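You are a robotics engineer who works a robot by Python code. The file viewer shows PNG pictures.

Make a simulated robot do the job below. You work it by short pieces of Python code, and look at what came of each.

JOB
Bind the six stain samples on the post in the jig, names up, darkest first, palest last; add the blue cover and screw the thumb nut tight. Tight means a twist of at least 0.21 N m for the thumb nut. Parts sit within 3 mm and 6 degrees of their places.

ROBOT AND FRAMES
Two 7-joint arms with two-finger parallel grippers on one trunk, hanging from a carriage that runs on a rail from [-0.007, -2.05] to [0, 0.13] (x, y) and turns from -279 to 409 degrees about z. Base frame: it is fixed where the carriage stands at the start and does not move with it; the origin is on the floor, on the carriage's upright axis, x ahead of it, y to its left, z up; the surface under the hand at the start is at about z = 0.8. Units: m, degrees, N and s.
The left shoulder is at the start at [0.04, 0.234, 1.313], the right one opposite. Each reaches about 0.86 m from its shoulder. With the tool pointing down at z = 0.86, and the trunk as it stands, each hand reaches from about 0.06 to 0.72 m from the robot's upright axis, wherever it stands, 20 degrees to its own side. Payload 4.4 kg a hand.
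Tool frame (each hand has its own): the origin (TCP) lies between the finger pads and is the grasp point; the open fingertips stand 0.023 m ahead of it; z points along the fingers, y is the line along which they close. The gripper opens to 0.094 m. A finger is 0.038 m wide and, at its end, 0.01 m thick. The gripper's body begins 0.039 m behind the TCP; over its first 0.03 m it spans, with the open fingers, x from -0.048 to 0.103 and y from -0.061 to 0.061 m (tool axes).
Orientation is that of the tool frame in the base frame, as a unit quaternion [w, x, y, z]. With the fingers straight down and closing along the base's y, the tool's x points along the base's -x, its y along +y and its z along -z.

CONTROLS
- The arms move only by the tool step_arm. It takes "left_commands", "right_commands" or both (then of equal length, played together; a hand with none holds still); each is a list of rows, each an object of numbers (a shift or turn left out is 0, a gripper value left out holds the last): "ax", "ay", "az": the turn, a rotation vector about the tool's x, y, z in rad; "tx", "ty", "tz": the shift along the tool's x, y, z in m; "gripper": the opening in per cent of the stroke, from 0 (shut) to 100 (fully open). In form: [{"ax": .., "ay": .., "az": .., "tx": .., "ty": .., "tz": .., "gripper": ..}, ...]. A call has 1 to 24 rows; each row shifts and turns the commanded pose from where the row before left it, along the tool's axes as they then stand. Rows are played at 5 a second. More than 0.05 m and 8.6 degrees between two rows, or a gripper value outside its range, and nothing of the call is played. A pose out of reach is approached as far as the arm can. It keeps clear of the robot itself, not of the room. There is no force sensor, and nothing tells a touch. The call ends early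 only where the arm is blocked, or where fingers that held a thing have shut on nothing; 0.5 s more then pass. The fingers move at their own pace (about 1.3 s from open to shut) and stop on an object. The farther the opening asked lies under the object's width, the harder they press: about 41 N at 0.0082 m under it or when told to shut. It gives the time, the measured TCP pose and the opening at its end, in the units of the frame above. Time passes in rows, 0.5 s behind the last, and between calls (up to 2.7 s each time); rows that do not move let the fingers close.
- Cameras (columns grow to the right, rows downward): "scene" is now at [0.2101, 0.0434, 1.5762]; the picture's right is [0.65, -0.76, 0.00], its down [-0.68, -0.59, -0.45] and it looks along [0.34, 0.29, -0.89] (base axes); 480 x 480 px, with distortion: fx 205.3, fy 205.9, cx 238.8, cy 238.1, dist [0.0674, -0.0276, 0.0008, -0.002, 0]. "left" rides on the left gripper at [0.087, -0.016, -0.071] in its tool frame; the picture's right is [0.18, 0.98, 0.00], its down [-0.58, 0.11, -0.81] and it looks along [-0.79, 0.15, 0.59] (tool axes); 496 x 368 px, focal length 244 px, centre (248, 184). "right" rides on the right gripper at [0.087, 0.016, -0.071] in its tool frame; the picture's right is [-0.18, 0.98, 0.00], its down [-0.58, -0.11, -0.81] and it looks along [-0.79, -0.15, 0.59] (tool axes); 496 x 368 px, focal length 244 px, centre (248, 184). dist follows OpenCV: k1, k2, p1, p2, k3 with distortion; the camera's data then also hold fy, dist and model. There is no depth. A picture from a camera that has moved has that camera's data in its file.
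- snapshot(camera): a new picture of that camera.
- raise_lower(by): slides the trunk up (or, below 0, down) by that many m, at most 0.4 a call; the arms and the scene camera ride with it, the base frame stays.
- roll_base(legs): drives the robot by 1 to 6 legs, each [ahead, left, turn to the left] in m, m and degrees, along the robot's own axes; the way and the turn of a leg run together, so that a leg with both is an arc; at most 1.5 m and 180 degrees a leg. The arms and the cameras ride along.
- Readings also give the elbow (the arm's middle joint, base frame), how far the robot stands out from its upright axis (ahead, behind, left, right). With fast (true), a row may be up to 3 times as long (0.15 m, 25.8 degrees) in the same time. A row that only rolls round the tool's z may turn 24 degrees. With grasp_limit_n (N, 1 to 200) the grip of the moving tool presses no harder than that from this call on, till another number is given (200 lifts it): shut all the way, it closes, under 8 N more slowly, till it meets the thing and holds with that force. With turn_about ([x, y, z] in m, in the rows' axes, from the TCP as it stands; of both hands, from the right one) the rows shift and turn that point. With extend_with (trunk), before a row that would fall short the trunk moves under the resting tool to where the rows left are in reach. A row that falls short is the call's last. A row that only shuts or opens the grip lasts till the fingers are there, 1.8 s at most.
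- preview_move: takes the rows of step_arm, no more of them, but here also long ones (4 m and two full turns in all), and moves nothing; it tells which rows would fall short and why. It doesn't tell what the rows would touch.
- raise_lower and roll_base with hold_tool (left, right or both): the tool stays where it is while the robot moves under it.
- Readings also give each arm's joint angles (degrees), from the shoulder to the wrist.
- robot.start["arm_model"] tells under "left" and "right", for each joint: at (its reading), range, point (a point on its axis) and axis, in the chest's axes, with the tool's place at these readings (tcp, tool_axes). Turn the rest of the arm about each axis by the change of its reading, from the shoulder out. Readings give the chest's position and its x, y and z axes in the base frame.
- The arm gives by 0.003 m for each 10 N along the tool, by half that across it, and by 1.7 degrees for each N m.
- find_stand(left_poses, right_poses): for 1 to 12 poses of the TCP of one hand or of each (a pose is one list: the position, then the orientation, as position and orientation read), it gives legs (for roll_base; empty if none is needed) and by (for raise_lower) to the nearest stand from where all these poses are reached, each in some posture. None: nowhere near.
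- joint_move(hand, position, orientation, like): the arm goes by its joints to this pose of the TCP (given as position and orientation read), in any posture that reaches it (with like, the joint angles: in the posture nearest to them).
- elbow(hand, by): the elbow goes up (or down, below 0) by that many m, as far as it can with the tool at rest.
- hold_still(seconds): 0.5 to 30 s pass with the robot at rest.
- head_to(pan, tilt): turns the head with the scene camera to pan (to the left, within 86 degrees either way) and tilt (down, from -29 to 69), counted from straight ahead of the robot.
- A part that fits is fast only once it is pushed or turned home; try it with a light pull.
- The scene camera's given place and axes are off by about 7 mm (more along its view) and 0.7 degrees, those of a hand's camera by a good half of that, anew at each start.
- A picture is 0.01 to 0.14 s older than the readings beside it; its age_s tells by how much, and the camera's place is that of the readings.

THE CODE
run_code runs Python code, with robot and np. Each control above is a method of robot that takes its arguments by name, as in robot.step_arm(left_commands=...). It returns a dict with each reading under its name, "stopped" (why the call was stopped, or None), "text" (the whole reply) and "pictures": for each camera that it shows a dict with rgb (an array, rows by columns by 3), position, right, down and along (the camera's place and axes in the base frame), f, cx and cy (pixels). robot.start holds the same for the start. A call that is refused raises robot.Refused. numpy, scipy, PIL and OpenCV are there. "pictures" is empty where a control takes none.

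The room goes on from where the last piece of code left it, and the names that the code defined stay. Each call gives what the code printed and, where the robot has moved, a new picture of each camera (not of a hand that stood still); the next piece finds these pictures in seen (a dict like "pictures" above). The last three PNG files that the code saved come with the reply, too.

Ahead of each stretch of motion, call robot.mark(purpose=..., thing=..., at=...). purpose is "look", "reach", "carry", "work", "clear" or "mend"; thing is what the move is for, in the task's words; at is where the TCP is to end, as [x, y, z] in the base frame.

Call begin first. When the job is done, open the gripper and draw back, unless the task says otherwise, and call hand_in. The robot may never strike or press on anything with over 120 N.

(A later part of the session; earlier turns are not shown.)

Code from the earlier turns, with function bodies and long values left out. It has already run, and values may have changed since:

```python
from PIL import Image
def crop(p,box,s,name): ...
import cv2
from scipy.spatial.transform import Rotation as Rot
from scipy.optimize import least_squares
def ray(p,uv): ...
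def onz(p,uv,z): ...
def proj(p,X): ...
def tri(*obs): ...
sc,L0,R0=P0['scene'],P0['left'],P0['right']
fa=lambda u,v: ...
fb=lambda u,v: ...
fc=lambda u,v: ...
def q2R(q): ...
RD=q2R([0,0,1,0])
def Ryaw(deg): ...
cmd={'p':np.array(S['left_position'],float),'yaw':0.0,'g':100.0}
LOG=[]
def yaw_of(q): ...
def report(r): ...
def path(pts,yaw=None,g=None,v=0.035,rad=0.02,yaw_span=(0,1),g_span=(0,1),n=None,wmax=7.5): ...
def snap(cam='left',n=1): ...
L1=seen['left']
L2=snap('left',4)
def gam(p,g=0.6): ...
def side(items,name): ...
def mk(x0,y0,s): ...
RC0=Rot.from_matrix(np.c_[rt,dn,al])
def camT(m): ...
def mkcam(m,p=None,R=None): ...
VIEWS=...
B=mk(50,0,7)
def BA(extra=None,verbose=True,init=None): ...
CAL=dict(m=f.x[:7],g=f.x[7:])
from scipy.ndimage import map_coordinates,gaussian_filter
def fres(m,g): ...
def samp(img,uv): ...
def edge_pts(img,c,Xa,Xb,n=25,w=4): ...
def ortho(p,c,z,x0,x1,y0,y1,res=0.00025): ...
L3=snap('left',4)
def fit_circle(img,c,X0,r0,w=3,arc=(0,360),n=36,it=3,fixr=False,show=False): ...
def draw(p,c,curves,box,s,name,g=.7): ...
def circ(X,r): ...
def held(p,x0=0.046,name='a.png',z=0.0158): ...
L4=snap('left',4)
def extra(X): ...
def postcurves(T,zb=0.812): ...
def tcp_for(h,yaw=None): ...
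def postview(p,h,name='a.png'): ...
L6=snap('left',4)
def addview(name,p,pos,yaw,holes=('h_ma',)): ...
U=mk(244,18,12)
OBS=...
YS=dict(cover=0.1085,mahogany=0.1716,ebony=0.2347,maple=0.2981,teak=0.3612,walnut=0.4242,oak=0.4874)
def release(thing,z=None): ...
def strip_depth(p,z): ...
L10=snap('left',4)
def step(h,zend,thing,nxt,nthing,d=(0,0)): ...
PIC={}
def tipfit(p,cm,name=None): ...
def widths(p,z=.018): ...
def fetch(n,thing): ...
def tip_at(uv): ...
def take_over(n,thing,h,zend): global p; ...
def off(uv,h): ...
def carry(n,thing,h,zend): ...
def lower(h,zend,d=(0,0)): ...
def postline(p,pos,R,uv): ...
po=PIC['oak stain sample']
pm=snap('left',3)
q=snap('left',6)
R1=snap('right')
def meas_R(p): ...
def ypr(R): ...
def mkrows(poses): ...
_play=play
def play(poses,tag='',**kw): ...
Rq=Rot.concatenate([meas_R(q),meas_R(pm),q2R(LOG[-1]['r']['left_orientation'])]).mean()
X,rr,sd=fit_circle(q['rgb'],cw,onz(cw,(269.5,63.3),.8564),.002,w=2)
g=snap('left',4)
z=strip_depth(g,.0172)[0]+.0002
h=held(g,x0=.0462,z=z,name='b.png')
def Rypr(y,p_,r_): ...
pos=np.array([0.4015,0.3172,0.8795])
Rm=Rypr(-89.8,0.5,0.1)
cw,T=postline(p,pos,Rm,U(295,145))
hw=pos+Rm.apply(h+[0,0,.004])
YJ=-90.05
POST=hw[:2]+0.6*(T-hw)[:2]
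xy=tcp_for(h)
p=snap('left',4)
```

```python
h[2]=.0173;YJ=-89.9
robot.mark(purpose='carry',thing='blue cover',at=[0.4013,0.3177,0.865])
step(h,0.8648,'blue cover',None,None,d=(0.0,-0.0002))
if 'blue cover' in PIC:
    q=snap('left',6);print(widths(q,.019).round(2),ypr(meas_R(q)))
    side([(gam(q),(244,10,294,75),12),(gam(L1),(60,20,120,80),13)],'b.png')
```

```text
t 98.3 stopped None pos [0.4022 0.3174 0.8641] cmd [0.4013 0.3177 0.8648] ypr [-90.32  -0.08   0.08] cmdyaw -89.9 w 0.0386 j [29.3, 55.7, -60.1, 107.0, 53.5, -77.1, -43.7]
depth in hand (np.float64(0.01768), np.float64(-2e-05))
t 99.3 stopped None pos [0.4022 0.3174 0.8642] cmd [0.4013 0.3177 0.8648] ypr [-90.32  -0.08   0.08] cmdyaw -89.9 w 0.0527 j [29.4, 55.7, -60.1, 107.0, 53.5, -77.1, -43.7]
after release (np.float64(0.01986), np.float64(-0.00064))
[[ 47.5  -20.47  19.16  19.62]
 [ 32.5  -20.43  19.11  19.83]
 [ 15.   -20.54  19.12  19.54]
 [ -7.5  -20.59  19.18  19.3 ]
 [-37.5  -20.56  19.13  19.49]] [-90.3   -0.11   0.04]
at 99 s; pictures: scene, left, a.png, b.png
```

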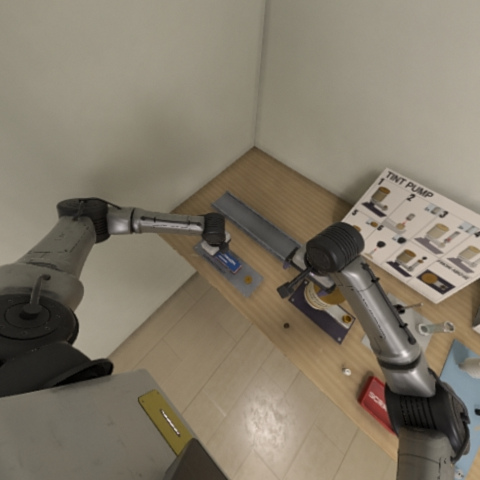

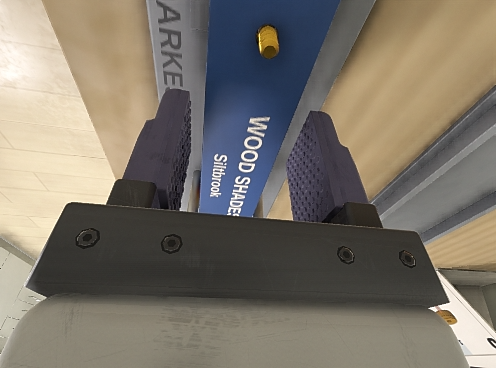

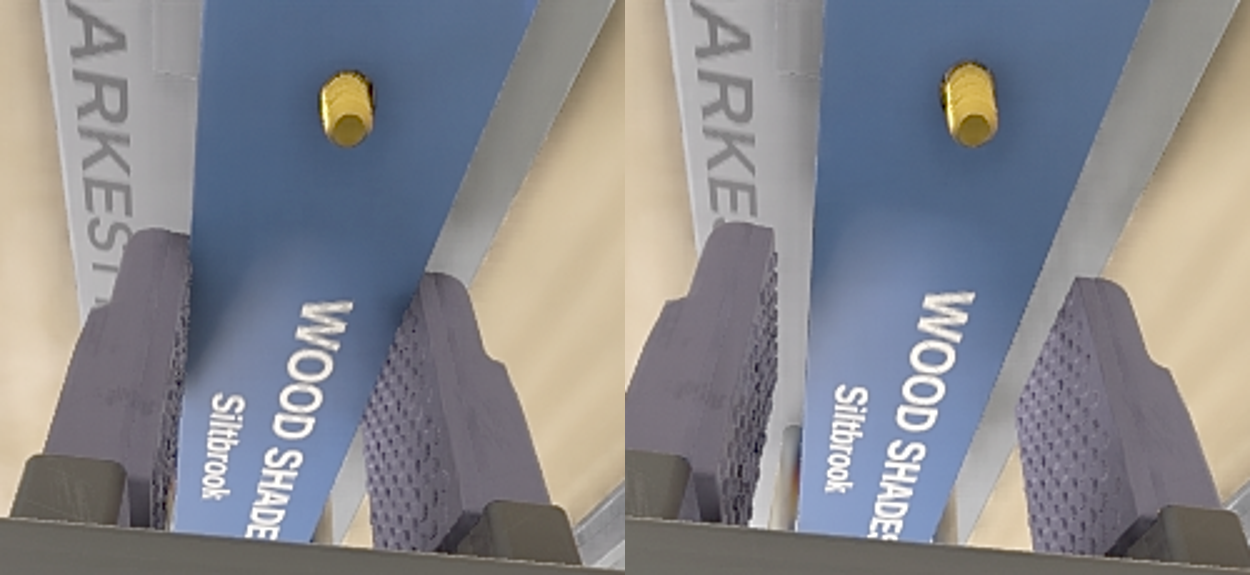

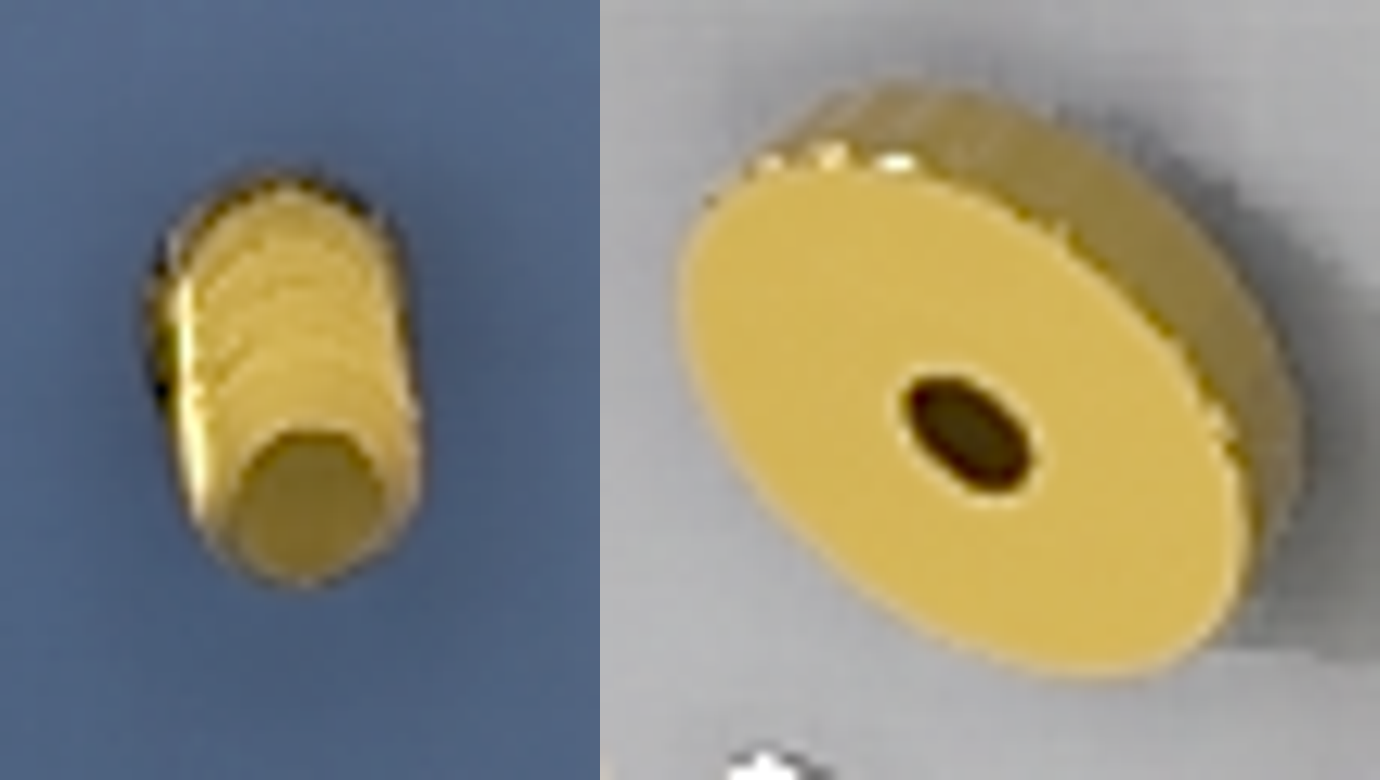

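```python
c1=CAL['cams']['L1'];NUT1=(60+(966-600)/13,20+434/13)
for z in(.82,.823,.826,.829):print(onz(c1,NUT1,z))
PC=dict(pic=q,cmd=dict(cmd))
print(fit_circle(q['rgb'],mkcam(CAL['m'],[0.4019,0.3175,0.8645],Rypr(-90.25,-.05,.05)),[.4015,.3638,.8564],.002,w=3))
cmd['p']=np.array([0.4018,0.3176,0.8646]);cmd['yaw']=-90.1
robot.mark(purpose='reach',thing='thumb nut',at=[0.4007,0.1655,0.836])
p0=cmd['p'];ps=path([[p0[0],p0[1],0.897],[0.4007,0.1655,0.897],[0.4007,0.1655,0.864]],yaw=0.0,yaw_span=(.1,.92),rad=0.022,wmax=8.3,g=46,g_span=(.25,1))
ps+=[([0.4007,0.1655,0.863],0.0,None)]
r=play(ps,'pre_nut')
N1=snap('left',6);print(ypr(meas_R(N1)))
crop(gam(N1,.8),(200,60,300,160),10,'a.png');crop(gam(N1,.8),(316,60,496,240),6,'b.png')
```

```text
[0.4026 0.1615 0.82  ]
[0.4009 0.163  0.823 ]
[0.3992 0.1646 0.826 ]
[0.3975 0.1662 0.829 ]
(array([0.4017, 0.3639, 0.8564]), np.float64(0.0020273684601791095), np.float64(9.500175563069841e-05))
t 103.5 stopped None pos [0.4011 0.1658 0.8642] cmd [0.4007 0.1655 0.863 ] ypr [0.23 0.11 0.  ] cmdyaw 0.0 w 0.0438 j [21.9, 31.5, -49.6, 107.5, 37.1, -96.8, 51.6]
[0.11 0.06 0.12]
at 104 s; pictures: scene, left, a.png, b.png
```

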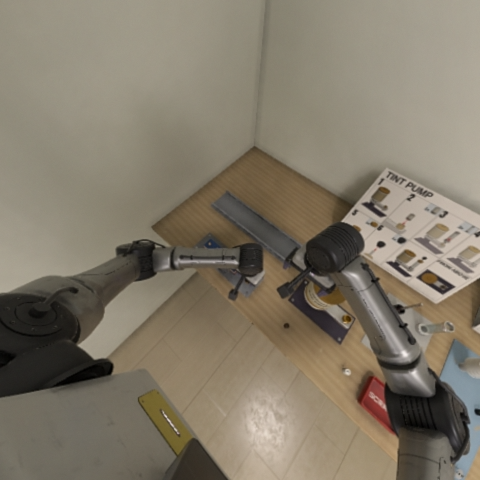

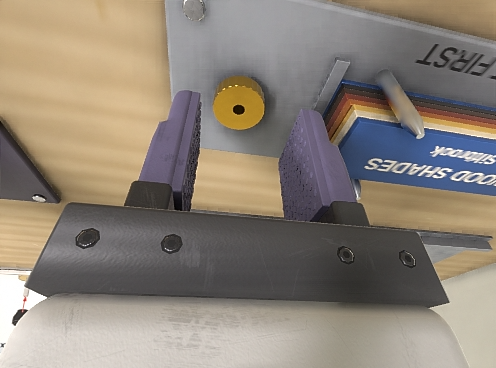

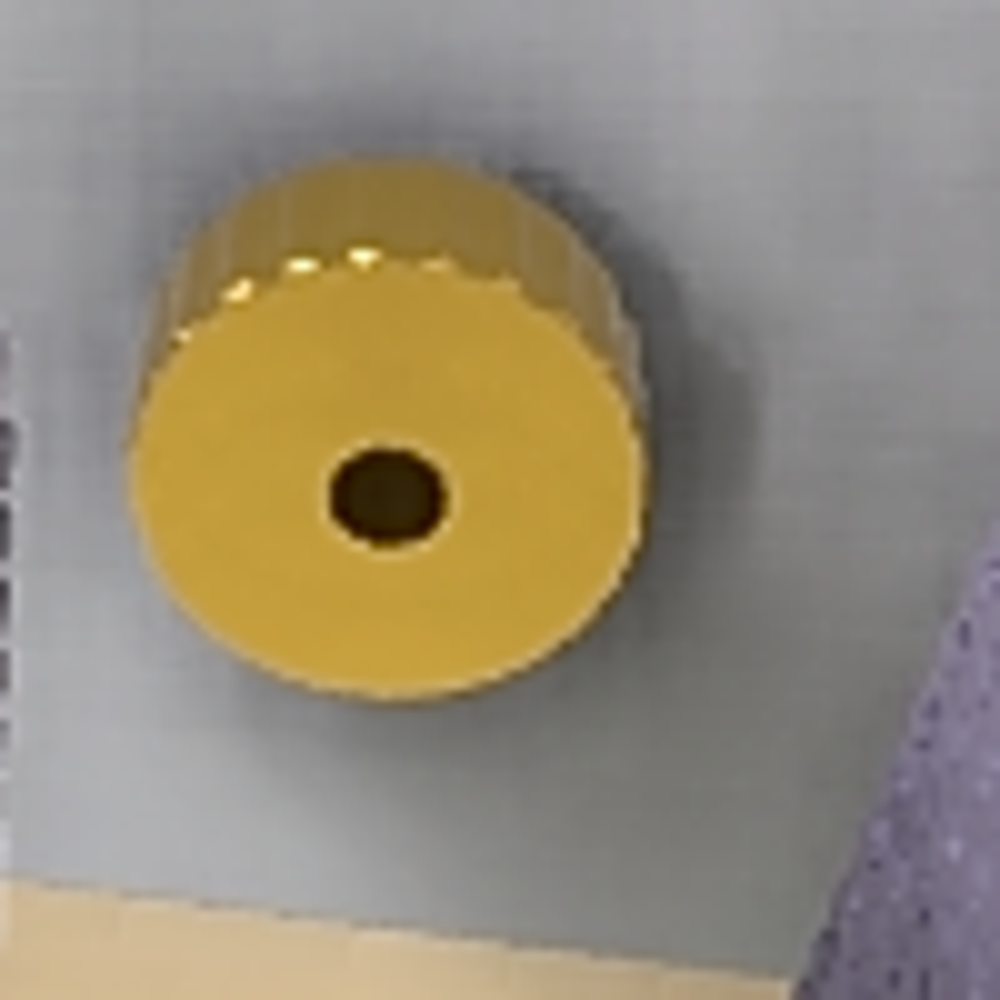

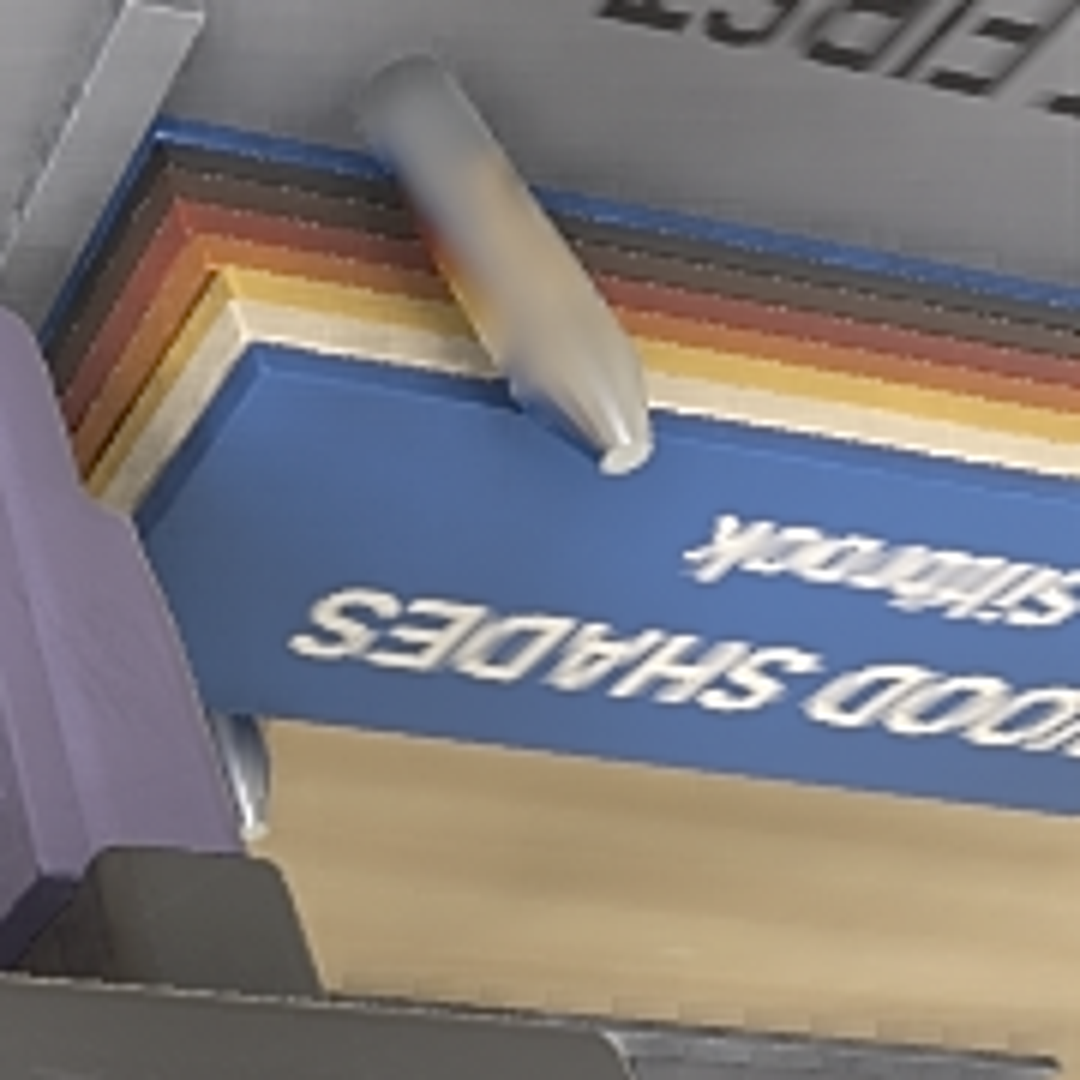

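```python
VIEWS['N1']=(np.array([0.4009,0.1657,0.8636]),Rypr(0.1,.05,.05))
V=mk(200,60,10);W=mk(316,60,6)
OBS+=[('nut','N1',V(388,497),.3),('nut','L1',NUT1,.3),('pinN','N1',W(626,459),.5),('pinN','L1',B(958,424),.5),('pinF','N1',W(254,833),.7),
('es1','N1',W(127,3),.7),('es1','L1',B(709,94),.6),('es2','N1',W(205,15),.6),('es2','L1',B(783,103),.6),('tT2','N1',W(634,14),.8),('tF','N1',W(985,86),1.0)]
mold=CAL['m'].copy();BA(extra,verbose=False);print(CAL['m'],mold,CAL['dv']['N1'],{k:CAL['X'][k] for k in('nut','pinN','pinF','tip','es1')})
cN=CAL['cams']['N1'];NUT=CAL['X']['nut']
X,rr,sd=fit_circle(N1['rgb'],cN,NUT,.014,w=3);print(X,rr,sd)
for hh_ in(.010,.012,.014,.016):
    print(hh_,onz(cN,V(385,156),NUT[2]-hh_)-NUT)
print('cover corner',onz(cN,W(263,371),.8455))
draw(N1,cN,[(circ(NUT,.014),(0,255,0)),(circ(NUT,.0032),(0,255,0)),(circ(NUT-[0,0,.012],.014),(255,0,0)),(circ([NUT[0],NUT[1],.808],.007),(0,0,255))],(200,60,300,160),10,'a.png');
```

```text
[-0.0058  0.0016 -0.0004  0.0098  0.0032  0.0053  0.0011] [-0.0058  0.0017 -0.0003  0.0096  0.0024  0.0056  0.0009] [-0.0004  0.0002  0.      0.      0.0002  0.0007] {'nut': array([0.4016, 0.1625, 0.8219]), 'pinN': array([0.3761, 0.2383, 0.856 ]), 'pinF': array([0.4254, 0.2384, 0.8559]), 'tip': array([0.4016, 0.3637, 0.8563]), 'es1': array([0.3712, 0.2081, 0.811 ])}
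[0.4015 0.1625 0.8219] 0.01406744610287397 0.00017781659974376075
0.01 [-0.0139 -0.0025 -0.01  ]
0.012 [-0.0128 -0.0024 -0.012 ]
0.014 [-0.0117 -0.0022 -0.014 ]
0.016 [-0.0106 -0.0021 -0.016 ]
cover corner [0.3809 0.2158 0.8455]
at 104 s; pictures: a.png
```

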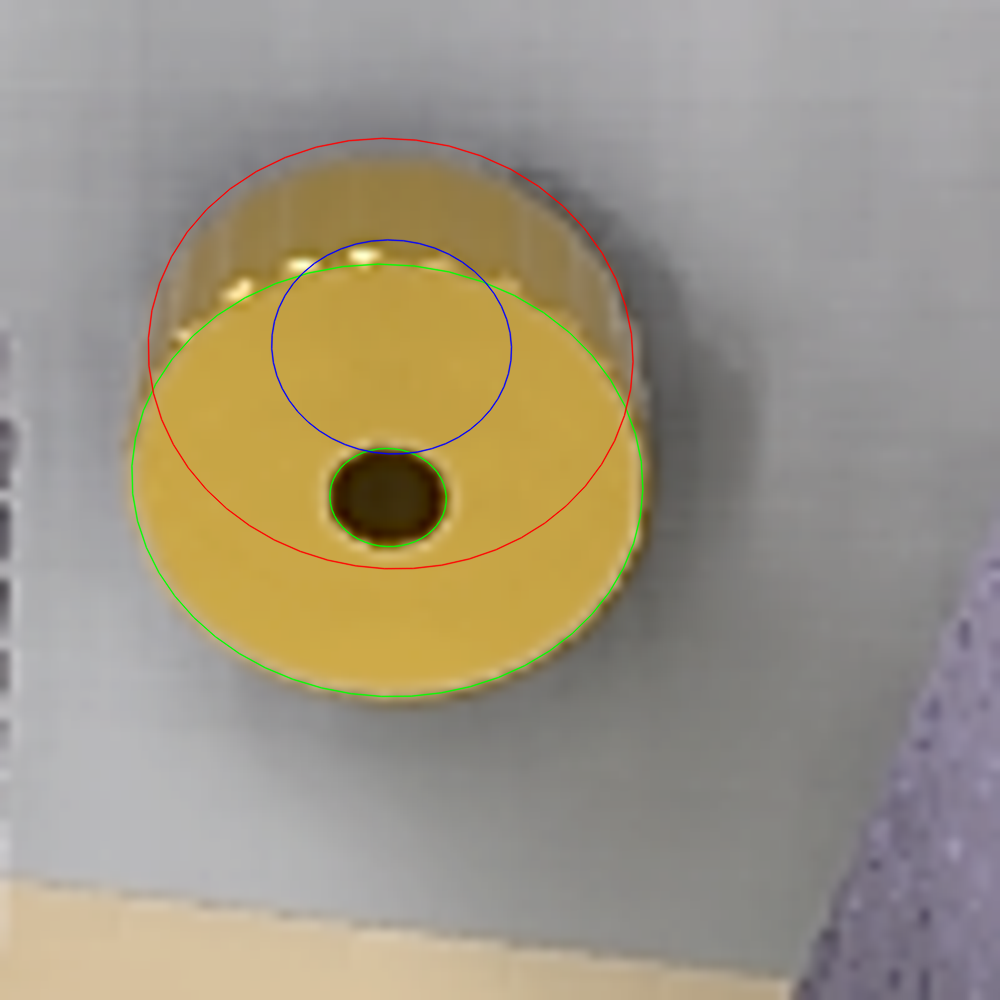

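```python
robot.mark(purpose='reach',thing='thumb nut',at=[0.4016,0.1625,0.8345])
ps=path([[0.4017,0.1623,0.851],[0.4017,0.1623,0.835]],n=4)
ps+=[([0.4017,0.1623,0.8342],0.0,None),([0.4017,0.1623,0.8342],0.0,None),([0.4017,0.1623,0.8342],0.0,0)]
r=play(ps,'grasp_nut',grasp_limit_n=24)
N2=snap('left',6);print(ypr(meas_R(N2)))
ct=mkcam(CAL['m'])
def nutfit(p,z=.0125,name='a.png',X0=(0,0)):
    X=np.array([X0[0],X0[1],z]);Xh,rh,sdh=fit_circle(p['rgb'],ct,X,.0032,w=3)
    X,rr,sd=fit_circle(p['rgb'],ct,Xh,.01407,w=2.5)
    s=.01407/rr;Xs=ct['position']+(Xh-ct['position'])*s
    print('nut hole',Xh.round(5),round(rh,5),'rim',X.round(5),round(rr,5),round(sd,5),'by size',Xs.round(5))
    if name:draw(p,ct,[(circ(X,rr),(0,255,0)),(circ(Xh,rh),(0,255,0)),(circ(X+[0,0,.01],rr),(255,0,0))],(185,70,305,190),8,name)
    return Xh
hn=nutfit(N2)
```

```text
t 106.0 stopped None pos [0.4016 0.1627 0.8339] cmd [0.4017 0.1623 0.8342] ypr [0.23 0.11 0.  ] cmdyaw 0.0 w 0.0256 j [20.9, 30.1, -50.8, 103.0, 35.0, -92.7, 50.2]
[0.01 0.06 0.01]
nut hole [-0.0009  0.0001  0.0125] 0.00329 rim [-0.0008  0.0001  0.0125] 0.01422 0.0002 by size [-0.     -0.0001  0.0116]
at 106 s; pictures: scene, left, a.png
```

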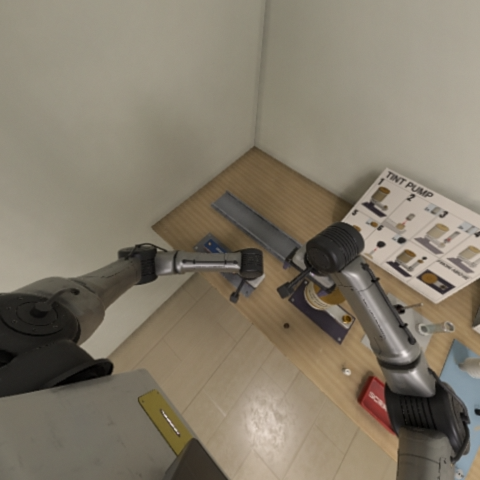

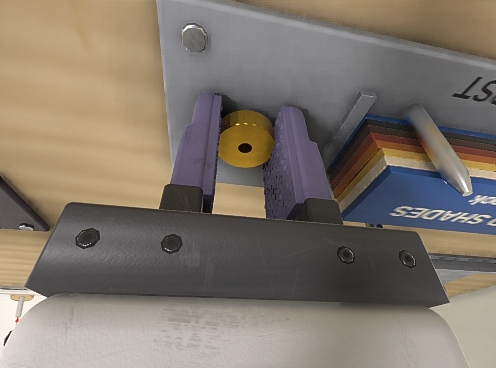

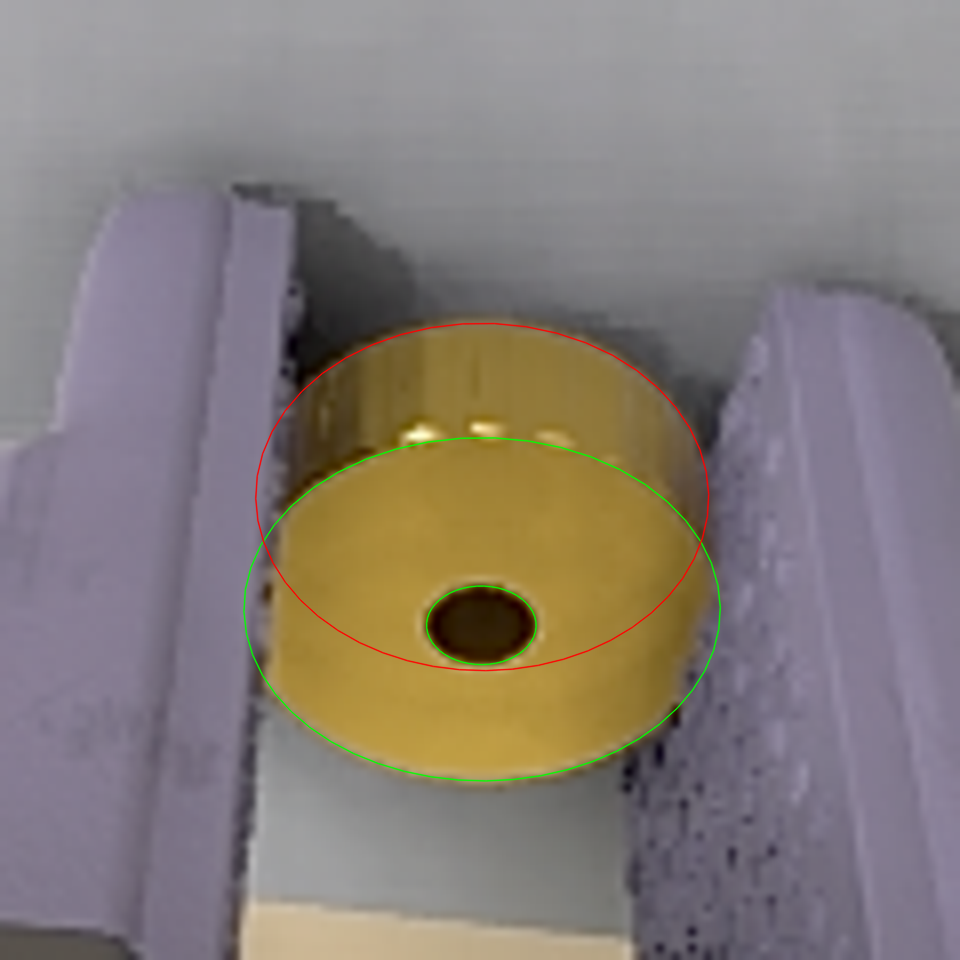

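```python
POST=np.array([0.4016,0.3637]);p0=cmd['p']
ps=path([[p0[0],p0[1],0.912],[POST[0],POST[1],0.922],[POST[0],POST[1],0.906]],yaw=120.0,yaw_span=(.1,.97),rad=0.028,n=23)
ps+=[([POST[0],POST[1],0.905],120.0,None)]
print(np.abs(np.diff([0]+[x[1] for x in ps])).max())
pv=robot.preview_move(left_commands=mkrows(ps));print(pv['text'])
if 'every row is in reach' in pv['text']:
    robot.mark(purpose='carry',thing='thumb nut',at=[0.4016,0.3637,0.881])
    r=play(ps,'carry_nut');print(r['text'])
    N3=snap('left',6);print(ypr(meas_R(N3)));nutfit(N3,z=.0119,name=None)
    c=mkcam(CAL['m'],cmd['p'],Ryaw(cmd['yaw']));T=CAL['X']['tip']
    draw(N3,c,[(circ(T,.002),(0,255,0)),(circ([T[0],T[1],.8455],.00375),(255,0,0))],(205,75,285,175),10,'a.png')
```

```text
7.996001999000512
every row is in reach
t 111.2 stopped None pos [0.4009 0.3656 0.9047] cmd [0.4016 0.3637 0.905 ] ypr [120.1    0.21   0.14] cmdyaw 120.0 w 0.0256 j [4.8, 40.2, -12.9, 109.5, 41.3, -101.3, 142.6]
t: 111.2
left_position: [0.4009, 0.3656, 0.9047]
left_orientation: [0.002, 0.866, -0.499, 0.001]
left_grip_width: 0.0256
left_joint angles: [4.8, 40.2, -12.9, 109.5, 41.3, -101.3, 142.6]
left_elbow: [0.0955, 0.4702, 1.0267]
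right_position: [0.4477, 0.0238, 1.0721]
right_orientation: [0.0, 0.0, 1.0, 0.0]
right_grip_width: 0.0942
right_joint angles: [55.4, 8.9, -61.8, 102.3, 57.8, -115.1, 77.4]
right_elbow: [0.3561, -0.263, 1.1119]
left joints allow a turn about the tool's z of: [340.0, -50.0]
trunk travel left (down, up): [-0.45, 0.32]
robot x, y, heading: [-0.0006, 0.0011, -0.1]
stands out: [0.496, 0.094, 0.552, 0.333]
chest position: [-0.0003, -0.0006, 1.3131]
chest axes: [[1.0, 0.0, 0.0], [0.0, 1.0, 0.0], [0.0, 0.0, 1.0]]
head pan, tilt: [40.9, 63.4]
[119.94   0.12   0.11]
nut hole [-0.0003 -0.      0.0119] 0.00326 rim [-0.0002  0.0001  0.0119] 0.014 0.00017 by size [-0.0007  0.0001  0.0123]
at 111 s; pictures: scene, left, a.png
```

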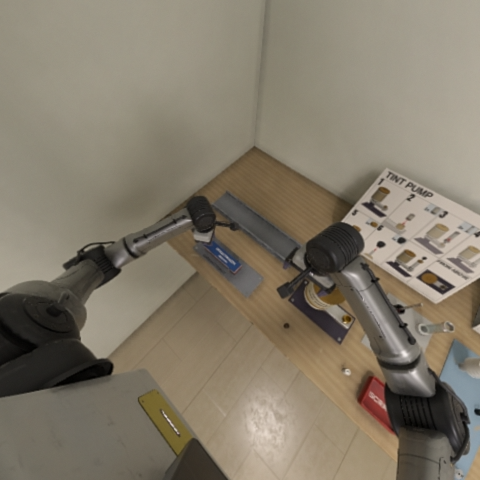

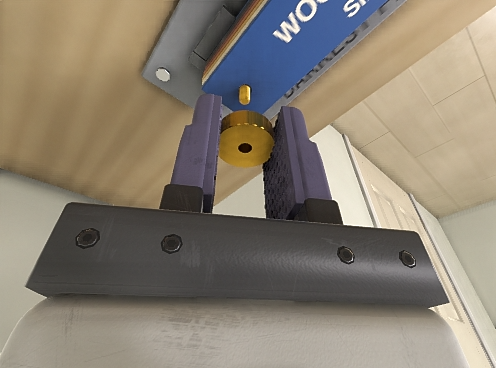

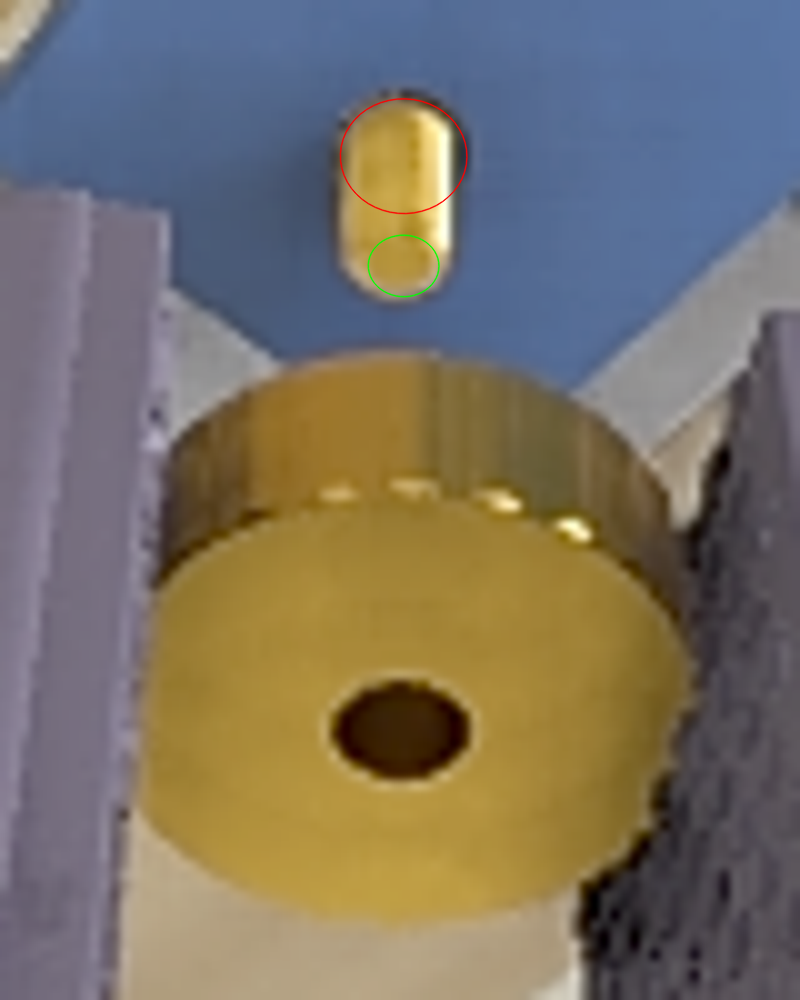

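```python
dxy=Ryaw(120).apply([.0003,-.0003,0])[:2];xy=POST+dxy;print(xy)
ps=[([xy[0],xy[1],z],120.0,None) for z in(0.902,0.896,0.890,0.886,0.884,0.8828,0.8818,0.8808,0.8798,0.879)]
r=play(ps,'set_nut')
N4=snap('left',6);print(ypr(meas_R(N4)));nutfit(N4,z=.0119,name='a.png')
def relz(pa,pose_a,pb,pose_b,z=.8455,box=(.375,.428,.29,.345)):
    """translation error of view b, by matching the cover's lettering to view a"""
    ca=mkcam(CAL['m'],*pose_a);xs=np.arange(box[0]+.008,box[1]-.008,.0003);ys=np.arange(box[2],box[3],.0003);X,Y=np.meshgrid(xs,ys);Pw=np.c_[X.ravel(),Y.ravel(),np.full(X.size,z)]
    ua=proj(ca,Pw);ub=proj(mkcam(CAL['m'],*pose_b),Pw);ok=(ua[:,1]>3)&(ub[:,1]>10);Pw=Pw[ok];t=np.zeros(3)
    for sg in(3,1.5,.8):
        ga=gaussian_filter(pa['rgb'].astype(float),(sg,sg,0));gb=gaussian_filter(pb['rgb'].astype(float),(sg,sg,0));A_=samp(ga,ua[ok])[:,0];A_=(A_-A_.mean())/A_.std()
        def res(t):
            B_=samp(gb,proj(mkcam(CAL['m'],pose_b[0]+t*1e-3,pose_b[1]),Pw))[:,0];return (B_-B_.mean())/B_.std()-A_
        f=least_squares(res,t,diff_step=None,jac='3-point');t=f.x
    return t,np.std(f.fun),ok.sum()
poseN3=(np.array([POST[0],POST[1],.905]),Ryaw(120))
print(relz(N3,poseN3,N4,(cmd['p'],Ryaw(120))))
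```

```text
[0.402  0.3636]
t 113.4 stopped None pos [0.4016 0.3649 0.8789] cmd [0.402  0.3636 0.879 ] ypr [120.1    0.21   0.14] cmdyaw 120.0 w 0.0256 j [4.0, 39.0, -14.0, 106.4, 39.3, -98.0, 141.2]
[120.08  -0.01   0.19]
nut hole [-0.0003 -0.      0.0119] 0.00324 rim [-0.0002  0.      0.0119] 0.014 0.00016 by size [-0.0007  0.0001  0.0123]
(array([-0.0415, -0.5568,  0.4402]), np.float64(0.13648950942993116), np.int64(15997))
at 113 s; pictures: scene, left, a.png
```

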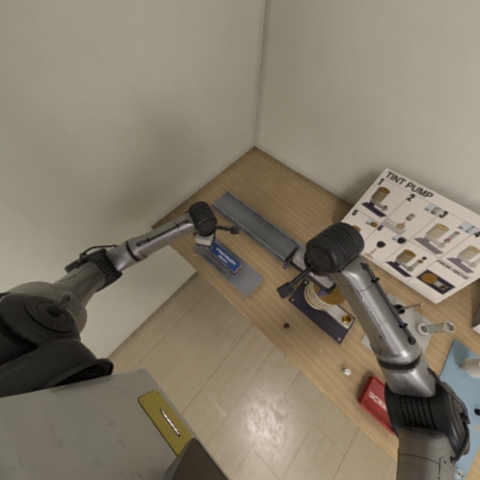

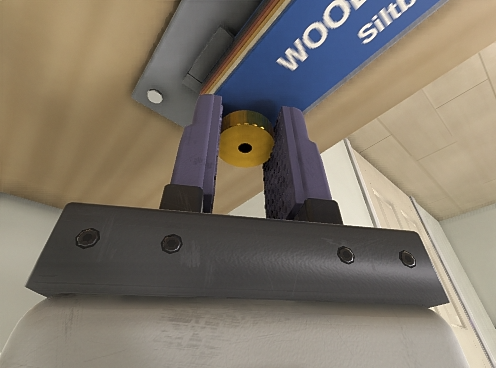

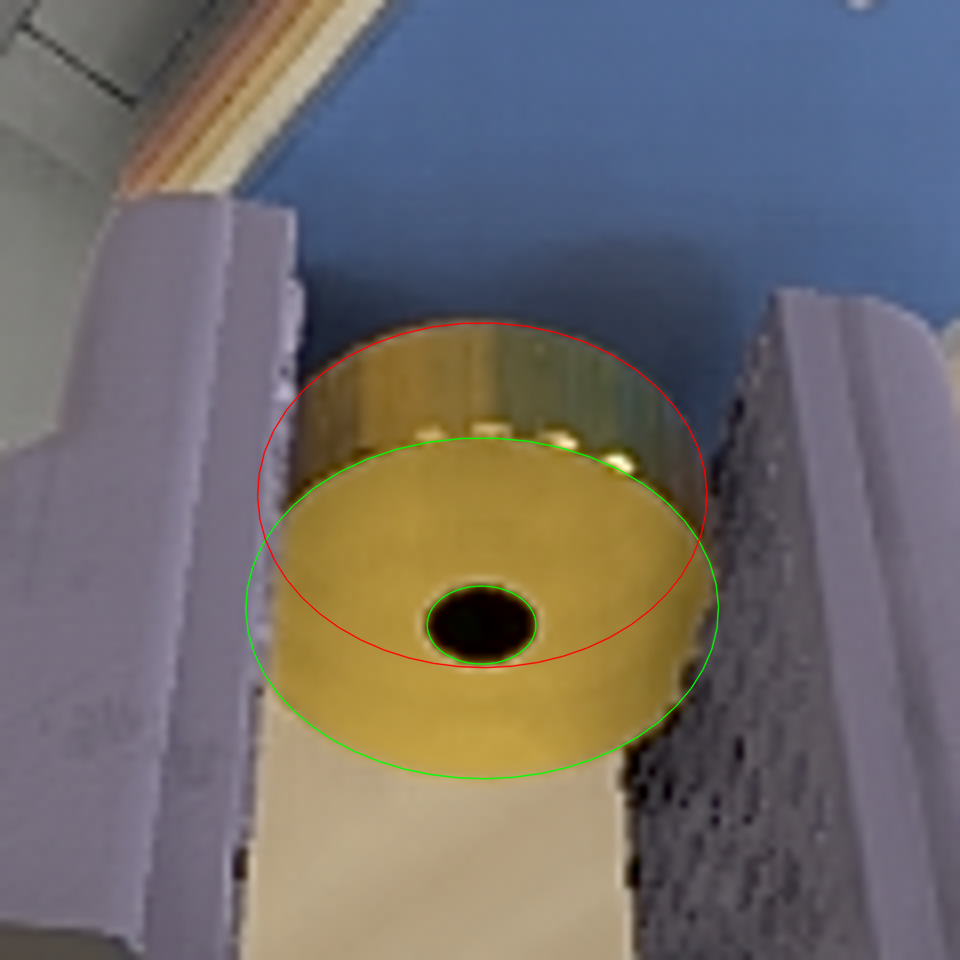

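```python
r=play([([xy[0],xy[1],z],120.0,None) for z in(0.878,0.8772,0.8765)],'set_nut')
N5=snap('left',6);print(ypr(meas_R(N5)));nutfit(N5,z=.0119,name=None)
print(relz(N3,poseN3,N5,(cmd['p'],Ryaw(120))))
```

```text
t 114.3 stopped None pos [0.4014 0.3647 0.8759] cmd [0.402  0.3636 0.8765] ypr [120.1    0.21   0.14] cmdyaw 120.0 w 0.0256 j [3.9, 38.8, -14.1, 106.0, 39.1, -97.6, 141.0]
[119.91   0.09   0.14]
nut hole [-0.0003 -0.      0.0119] 0.00324 rim [-0.0002  0.      0.0119] 0.014 0.00016 by size [-0.0007  0.0001  0.0123]
(array([0.2199, 0.1041, 0.1763]), np.float64(0.16673826760816113), np.int64(15997))
at 114 s; pictures: scene
```

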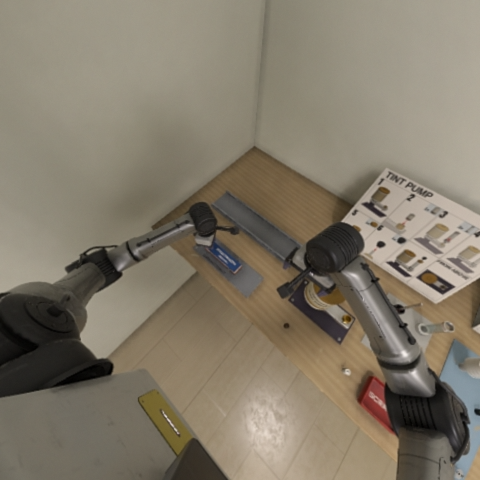

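```python
r=play([([xy[0],xy[1],z],120.0,None) for z in(0.8756,0.8747,0.874)],'set_nut')
N6=snap('left',6);print(ypr(meas_R(N6)));nutfit(N6,z=.0119,name='a.png')
print(relz(N3,poseN3,N6,(cmd['p'],Ryaw(120))),relz(N5,(np.r_[xy,.8765],Ryaw(120)),N6,(cmd['p'],Ryaw(120))))
```

```text
t 115.1 stopped None pos [0.4023 0.3647 0.8757] cmd [0.402  0.3636 0.874 ] ypr [120.1    0.16   0.04] cmdyaw 120.0 w 0.0256 j [3.8, 38.8, -14.1, 106.0, 39.0, -97.3, 140.9]
[119.97   0.04  -0.07]
nut hole [-0.0003 -0.      0.0119] 0.00324 rim [-0.0002 -0.      0.0119] 0.01404 0.0002 by size [-0.0004  0.      0.0121]
(array([0.0502, 0.2849, 1.4769]), np.float64(0.17429931330642504), np.int64(15997)) (array([-0.1291,  0.165 ,  1.3763]), np.float64(0.04246341468242688), np.int64(19523))
at 115 s; pictures: scene, a.png
```

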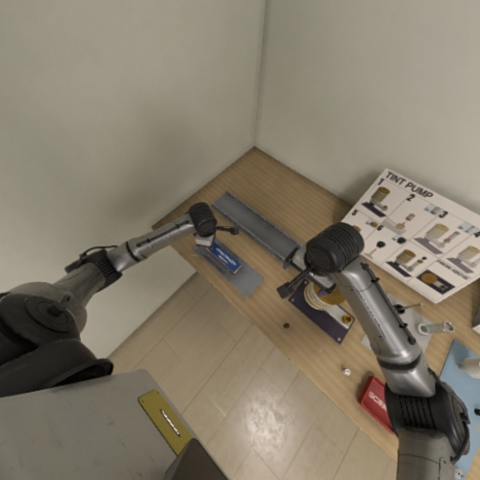

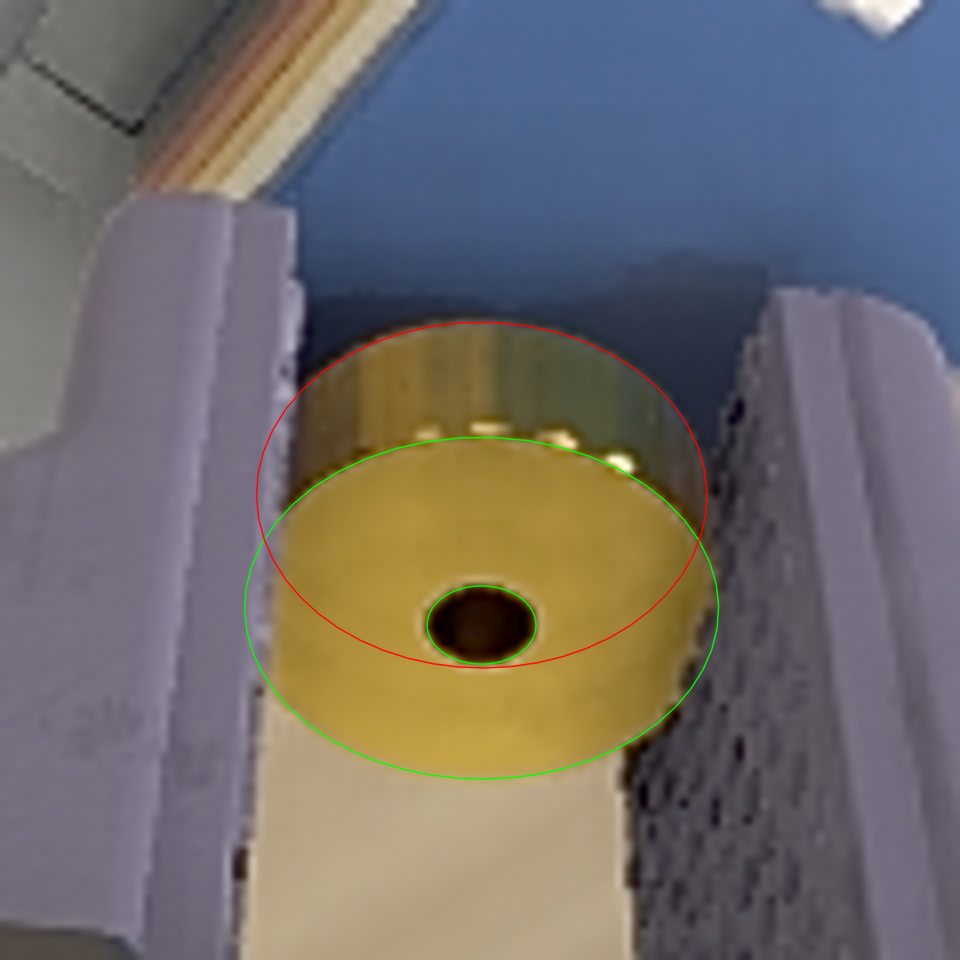

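```python
def turn(steps,tag='screw',**kw):
    ps=[];p=cmd['p'].copy();y=cmd['yaw']
    for s in steps:
        a,dz=s if isinstance(s,tuple) else (s,0)
        y-=a;p=p-[0,0,dz];ps.append((p.copy(),y,None))
    r=play(ps,tag,**kw);pic=snap('left',6);e=ypr(meas_R(pic));e2=yaw_of(r['left_orientation'])
    print('yaw lag',round((e[0]-y+180)%360-180,2),round((e2[0]-y+180)%360-180,2),e,[l for l in r['text'].split('\n') if 'allow' in l])
    return pic
def knurl(pics,name):
    ims=[]
    for p in pics:
        a=np.radians(np.arange(-70,70,.125));zs=np.arange(.009,.024,.0001);A_,Z=np.meshgrid(a,zs[::-1])
        X=np.c_[-.0003+.0142*np.cos(A_).ravel(),.0142*np.sin(A_).ravel(),Z.ravel()];uv=proj(ct,X).reshape(*A_.shape,2).astype(np.float32)-.5
        ims.append(cv2.remap(gam(p,.8),uv[...,0],uv[...,1],cv2.INTER_CUBIC))
    Image.fromarray(np.vstack(ims)).save(name)
robot.mark(purpose='work',thing='thumb nut',at=[0.4016,0.3637,0.872])
N7=turn([6,12]+[18]*6+[14,(7,.0004),(3,.0004)])
nutfit(N7,z=.0119,name='a.png');knurl([N2,N6,N7],'b.png')
```

```text
t 117.6 stopped None pos [0.4023 0.3645 0.8753] cmd [0.402  0.3636 0.8732] ypr [-30.02   0.08  -0.14] cmdyaw -30.0 w 0.0256 j [19.3, 57.2, -44.8, 106.0, 53.9, -80.2, 7.4]
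yaw lag -0.01 -0.02 [-30.01   0.02  -0.06] ["left joints allow a turn about the tool's z of: [190.0, -240.0]"]
nut hole [-0.0003 -0.      0.0119] 0.00325 rim [-0.0002 -0.      0.0119] 0.01405 0.00019 by size [-0.0004 -0.      0.012 ]
at 118 s; pictures: scene, left, a.png, b.png
```

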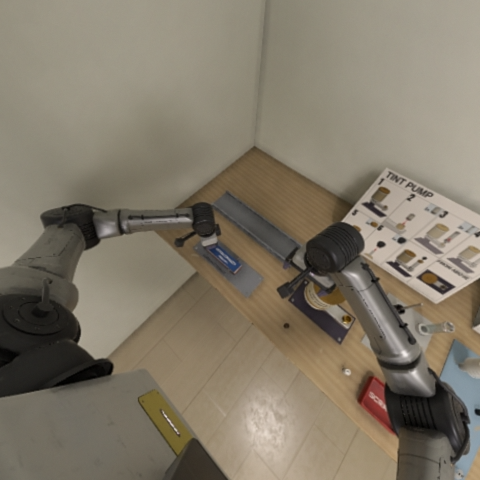

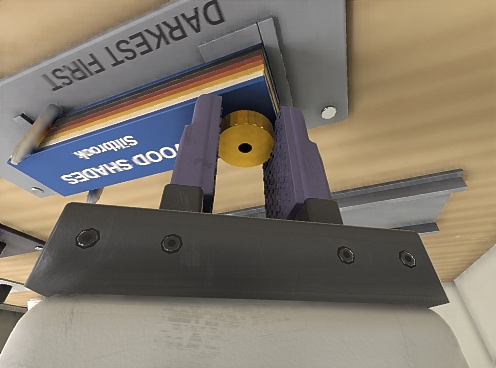

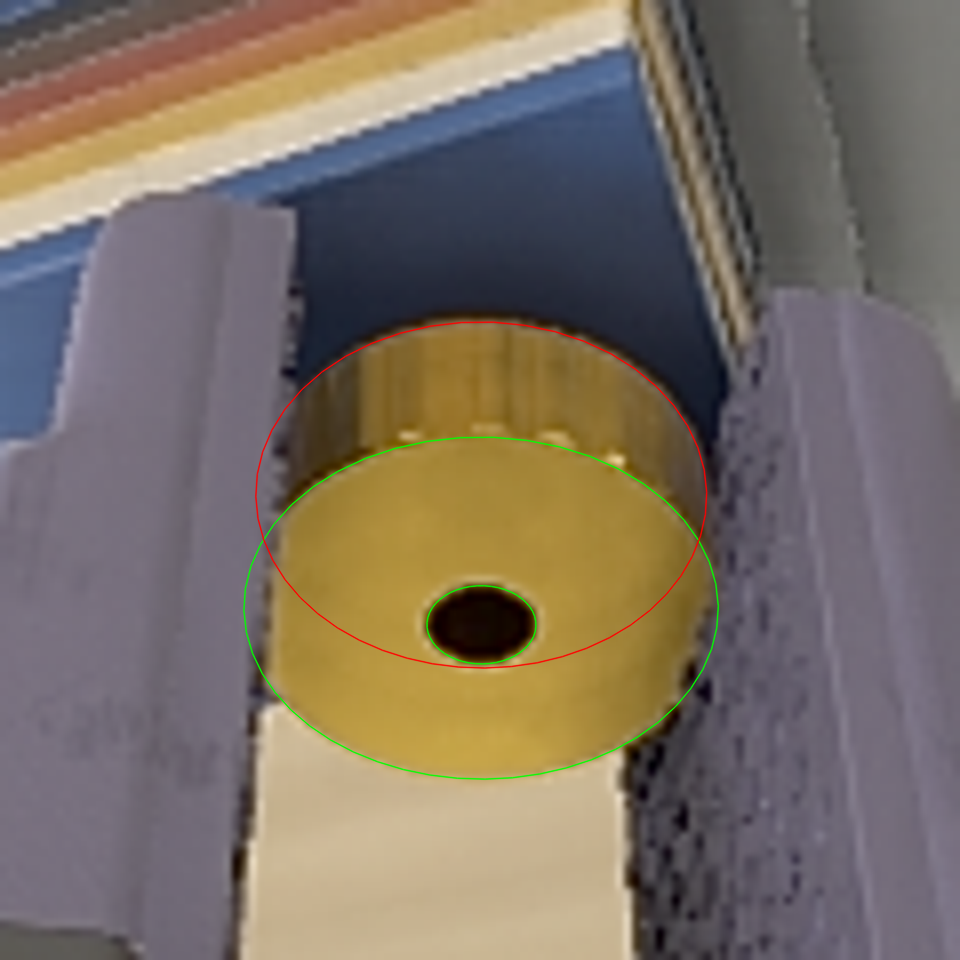

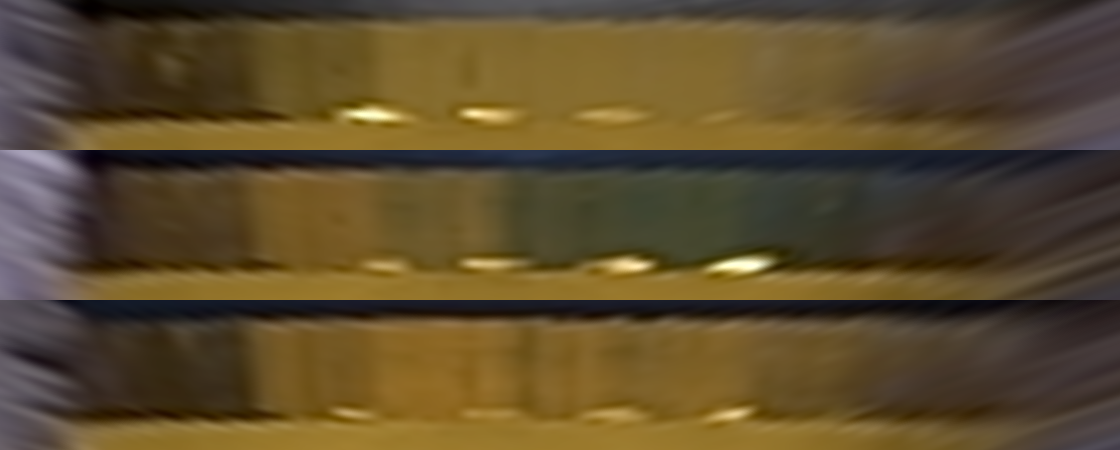

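```python
def visible(uv):
    u,v=uv[:,0],uv[:,1]
    return (v>4)&(u>4)&(u<492)&(v<195+(u-65)*.08)&~((v>88)&(u>192-(v-88)*.35)&(u<305+(v-88)*.4))
def grid(x0,x1,y0,y1,z,s=.0004):
    X,Y=np.meshgrid(np.arange(x0,x1,s),np.arange(y0,y1,s));return np.c_[X.ravel(),Y.ravel(),np.full(X.size,z)]
PATCH=[grid(.386,.416,y,y+.025,.8455) for y in(.23,.255,.28,.305)]+[grid(.353,.369,y,y+.03,.808) for y in(.25,.28,.31,.34)]+[grid(x-.008,x+.008,y-.008,y+.008,.810) for x,y in((.4405,.408),(.3615,.408),(.4395,.136))]
def align(pa,ca,pb,pos,R,free_xy=.4,free_r=.15,verbose=True):
    cb=mkcam(CAL['m'],pos,R);use=[]
    for Pw in PATCH:
        ok=visible(proj(ca,Pw))&visible(proj(cb,Pw))&((Pw-cb['position'])@cb['along']>.02)&((Pw-ca['position'])@ca['along']>.02)
        if Pw[0,2]<.84:
            for c_ in(ca,cb):
                for zz in(.82,.833,.846):
                    Q_=Pw+(c_['position']-Pw)*((zz-Pw[:,2])/(c_['position'][2]-Pw[:,2]))[:,None];ok&=~((abs(Q_[:,0]-.401)<.023)&(Q_[:,1]>.21)&(Q_[:,1]<.383))
        if ok.mean()>.5:use.append(Pw[ok])
    x=np.zeros(6)
    for sg in(2.5,1.2,.8):
        ga=gaussian_filter(pa['rgb'][...,0].astype(float),sg);gb=gaussian_filter(pb['rgb'][...,0].astype(float),sg)
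        sm=lambda g,uv:(lambda a:(a-a.mean())/(a.std()+1e-6))(map_coordinates(g,[uv[:,1]-.5,uv[:,0]-.5],order=1,mode='nearest'))
        As=[sm(ga,proj(ca,Pw)) for Pw in use]
        def res(x):
            c_=mkcam(CAL['m'],pos+x[:3]*1e-3,Rot.from_rotvec(np.radians(x[3:]))*R)
            return np.concatenate([(sm(gb,proj(c_,Pw))-A_)*.3 for Pw,A_ in zip(use,As)]+[x[:2]/free_xy,x[3:]/free_r])
        f=least_squares(res,x,jac='3-point');x=f.x
    if verbose:print(len(use),'pos',(pos+x[:3]*1e-3).round(5),'rot',x[3:].round(2),'rms',round(np.std(f.fun)/.3,2))
    return pos+x[:3]*1e-3,Rot.from_rotvec(np.radians(x[3:]))*R
cN1=CAL['cams']['N1'];PZ=lambda z:np.array([.4016,.3637,z])
p7=align(N1,cN1,N7,PZ(.875),Ryaw(-30));align(L1,CAL['cams']['L1'],N7,PZ(.875),Ryaw(-30)) if 0 else None
c6=mkcam(CAL['m'],PZ(.8755)+Ryaw(120).apply([.0003,0,0]),Ryaw(120))
align(N6,c6,N7,PZ(.875)+Ryaw(-30).apply([.0003,0,0]),Ryaw(-30),free_xy=.05,free_r=.05)
ims=[ortho(p_,c_,.8455,.35,.45,.27,.42,.00025)[0] for p_,c_ in((N6,c6),(N7,mkcam(CAL['m'],*p7)))]
Image.fromarray(np.hstack(ims)).save('a.png')
```

```text
4 pos [0.4016 0.3655 0.875 ] rot [-0.04  0.56  0.11] rms 0.32
2 pos [0.4014 0.3639 0.8751] rot [-0.01 -0.01  0.  ] rms 0.24
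at 118 s; pictures: a.png
```

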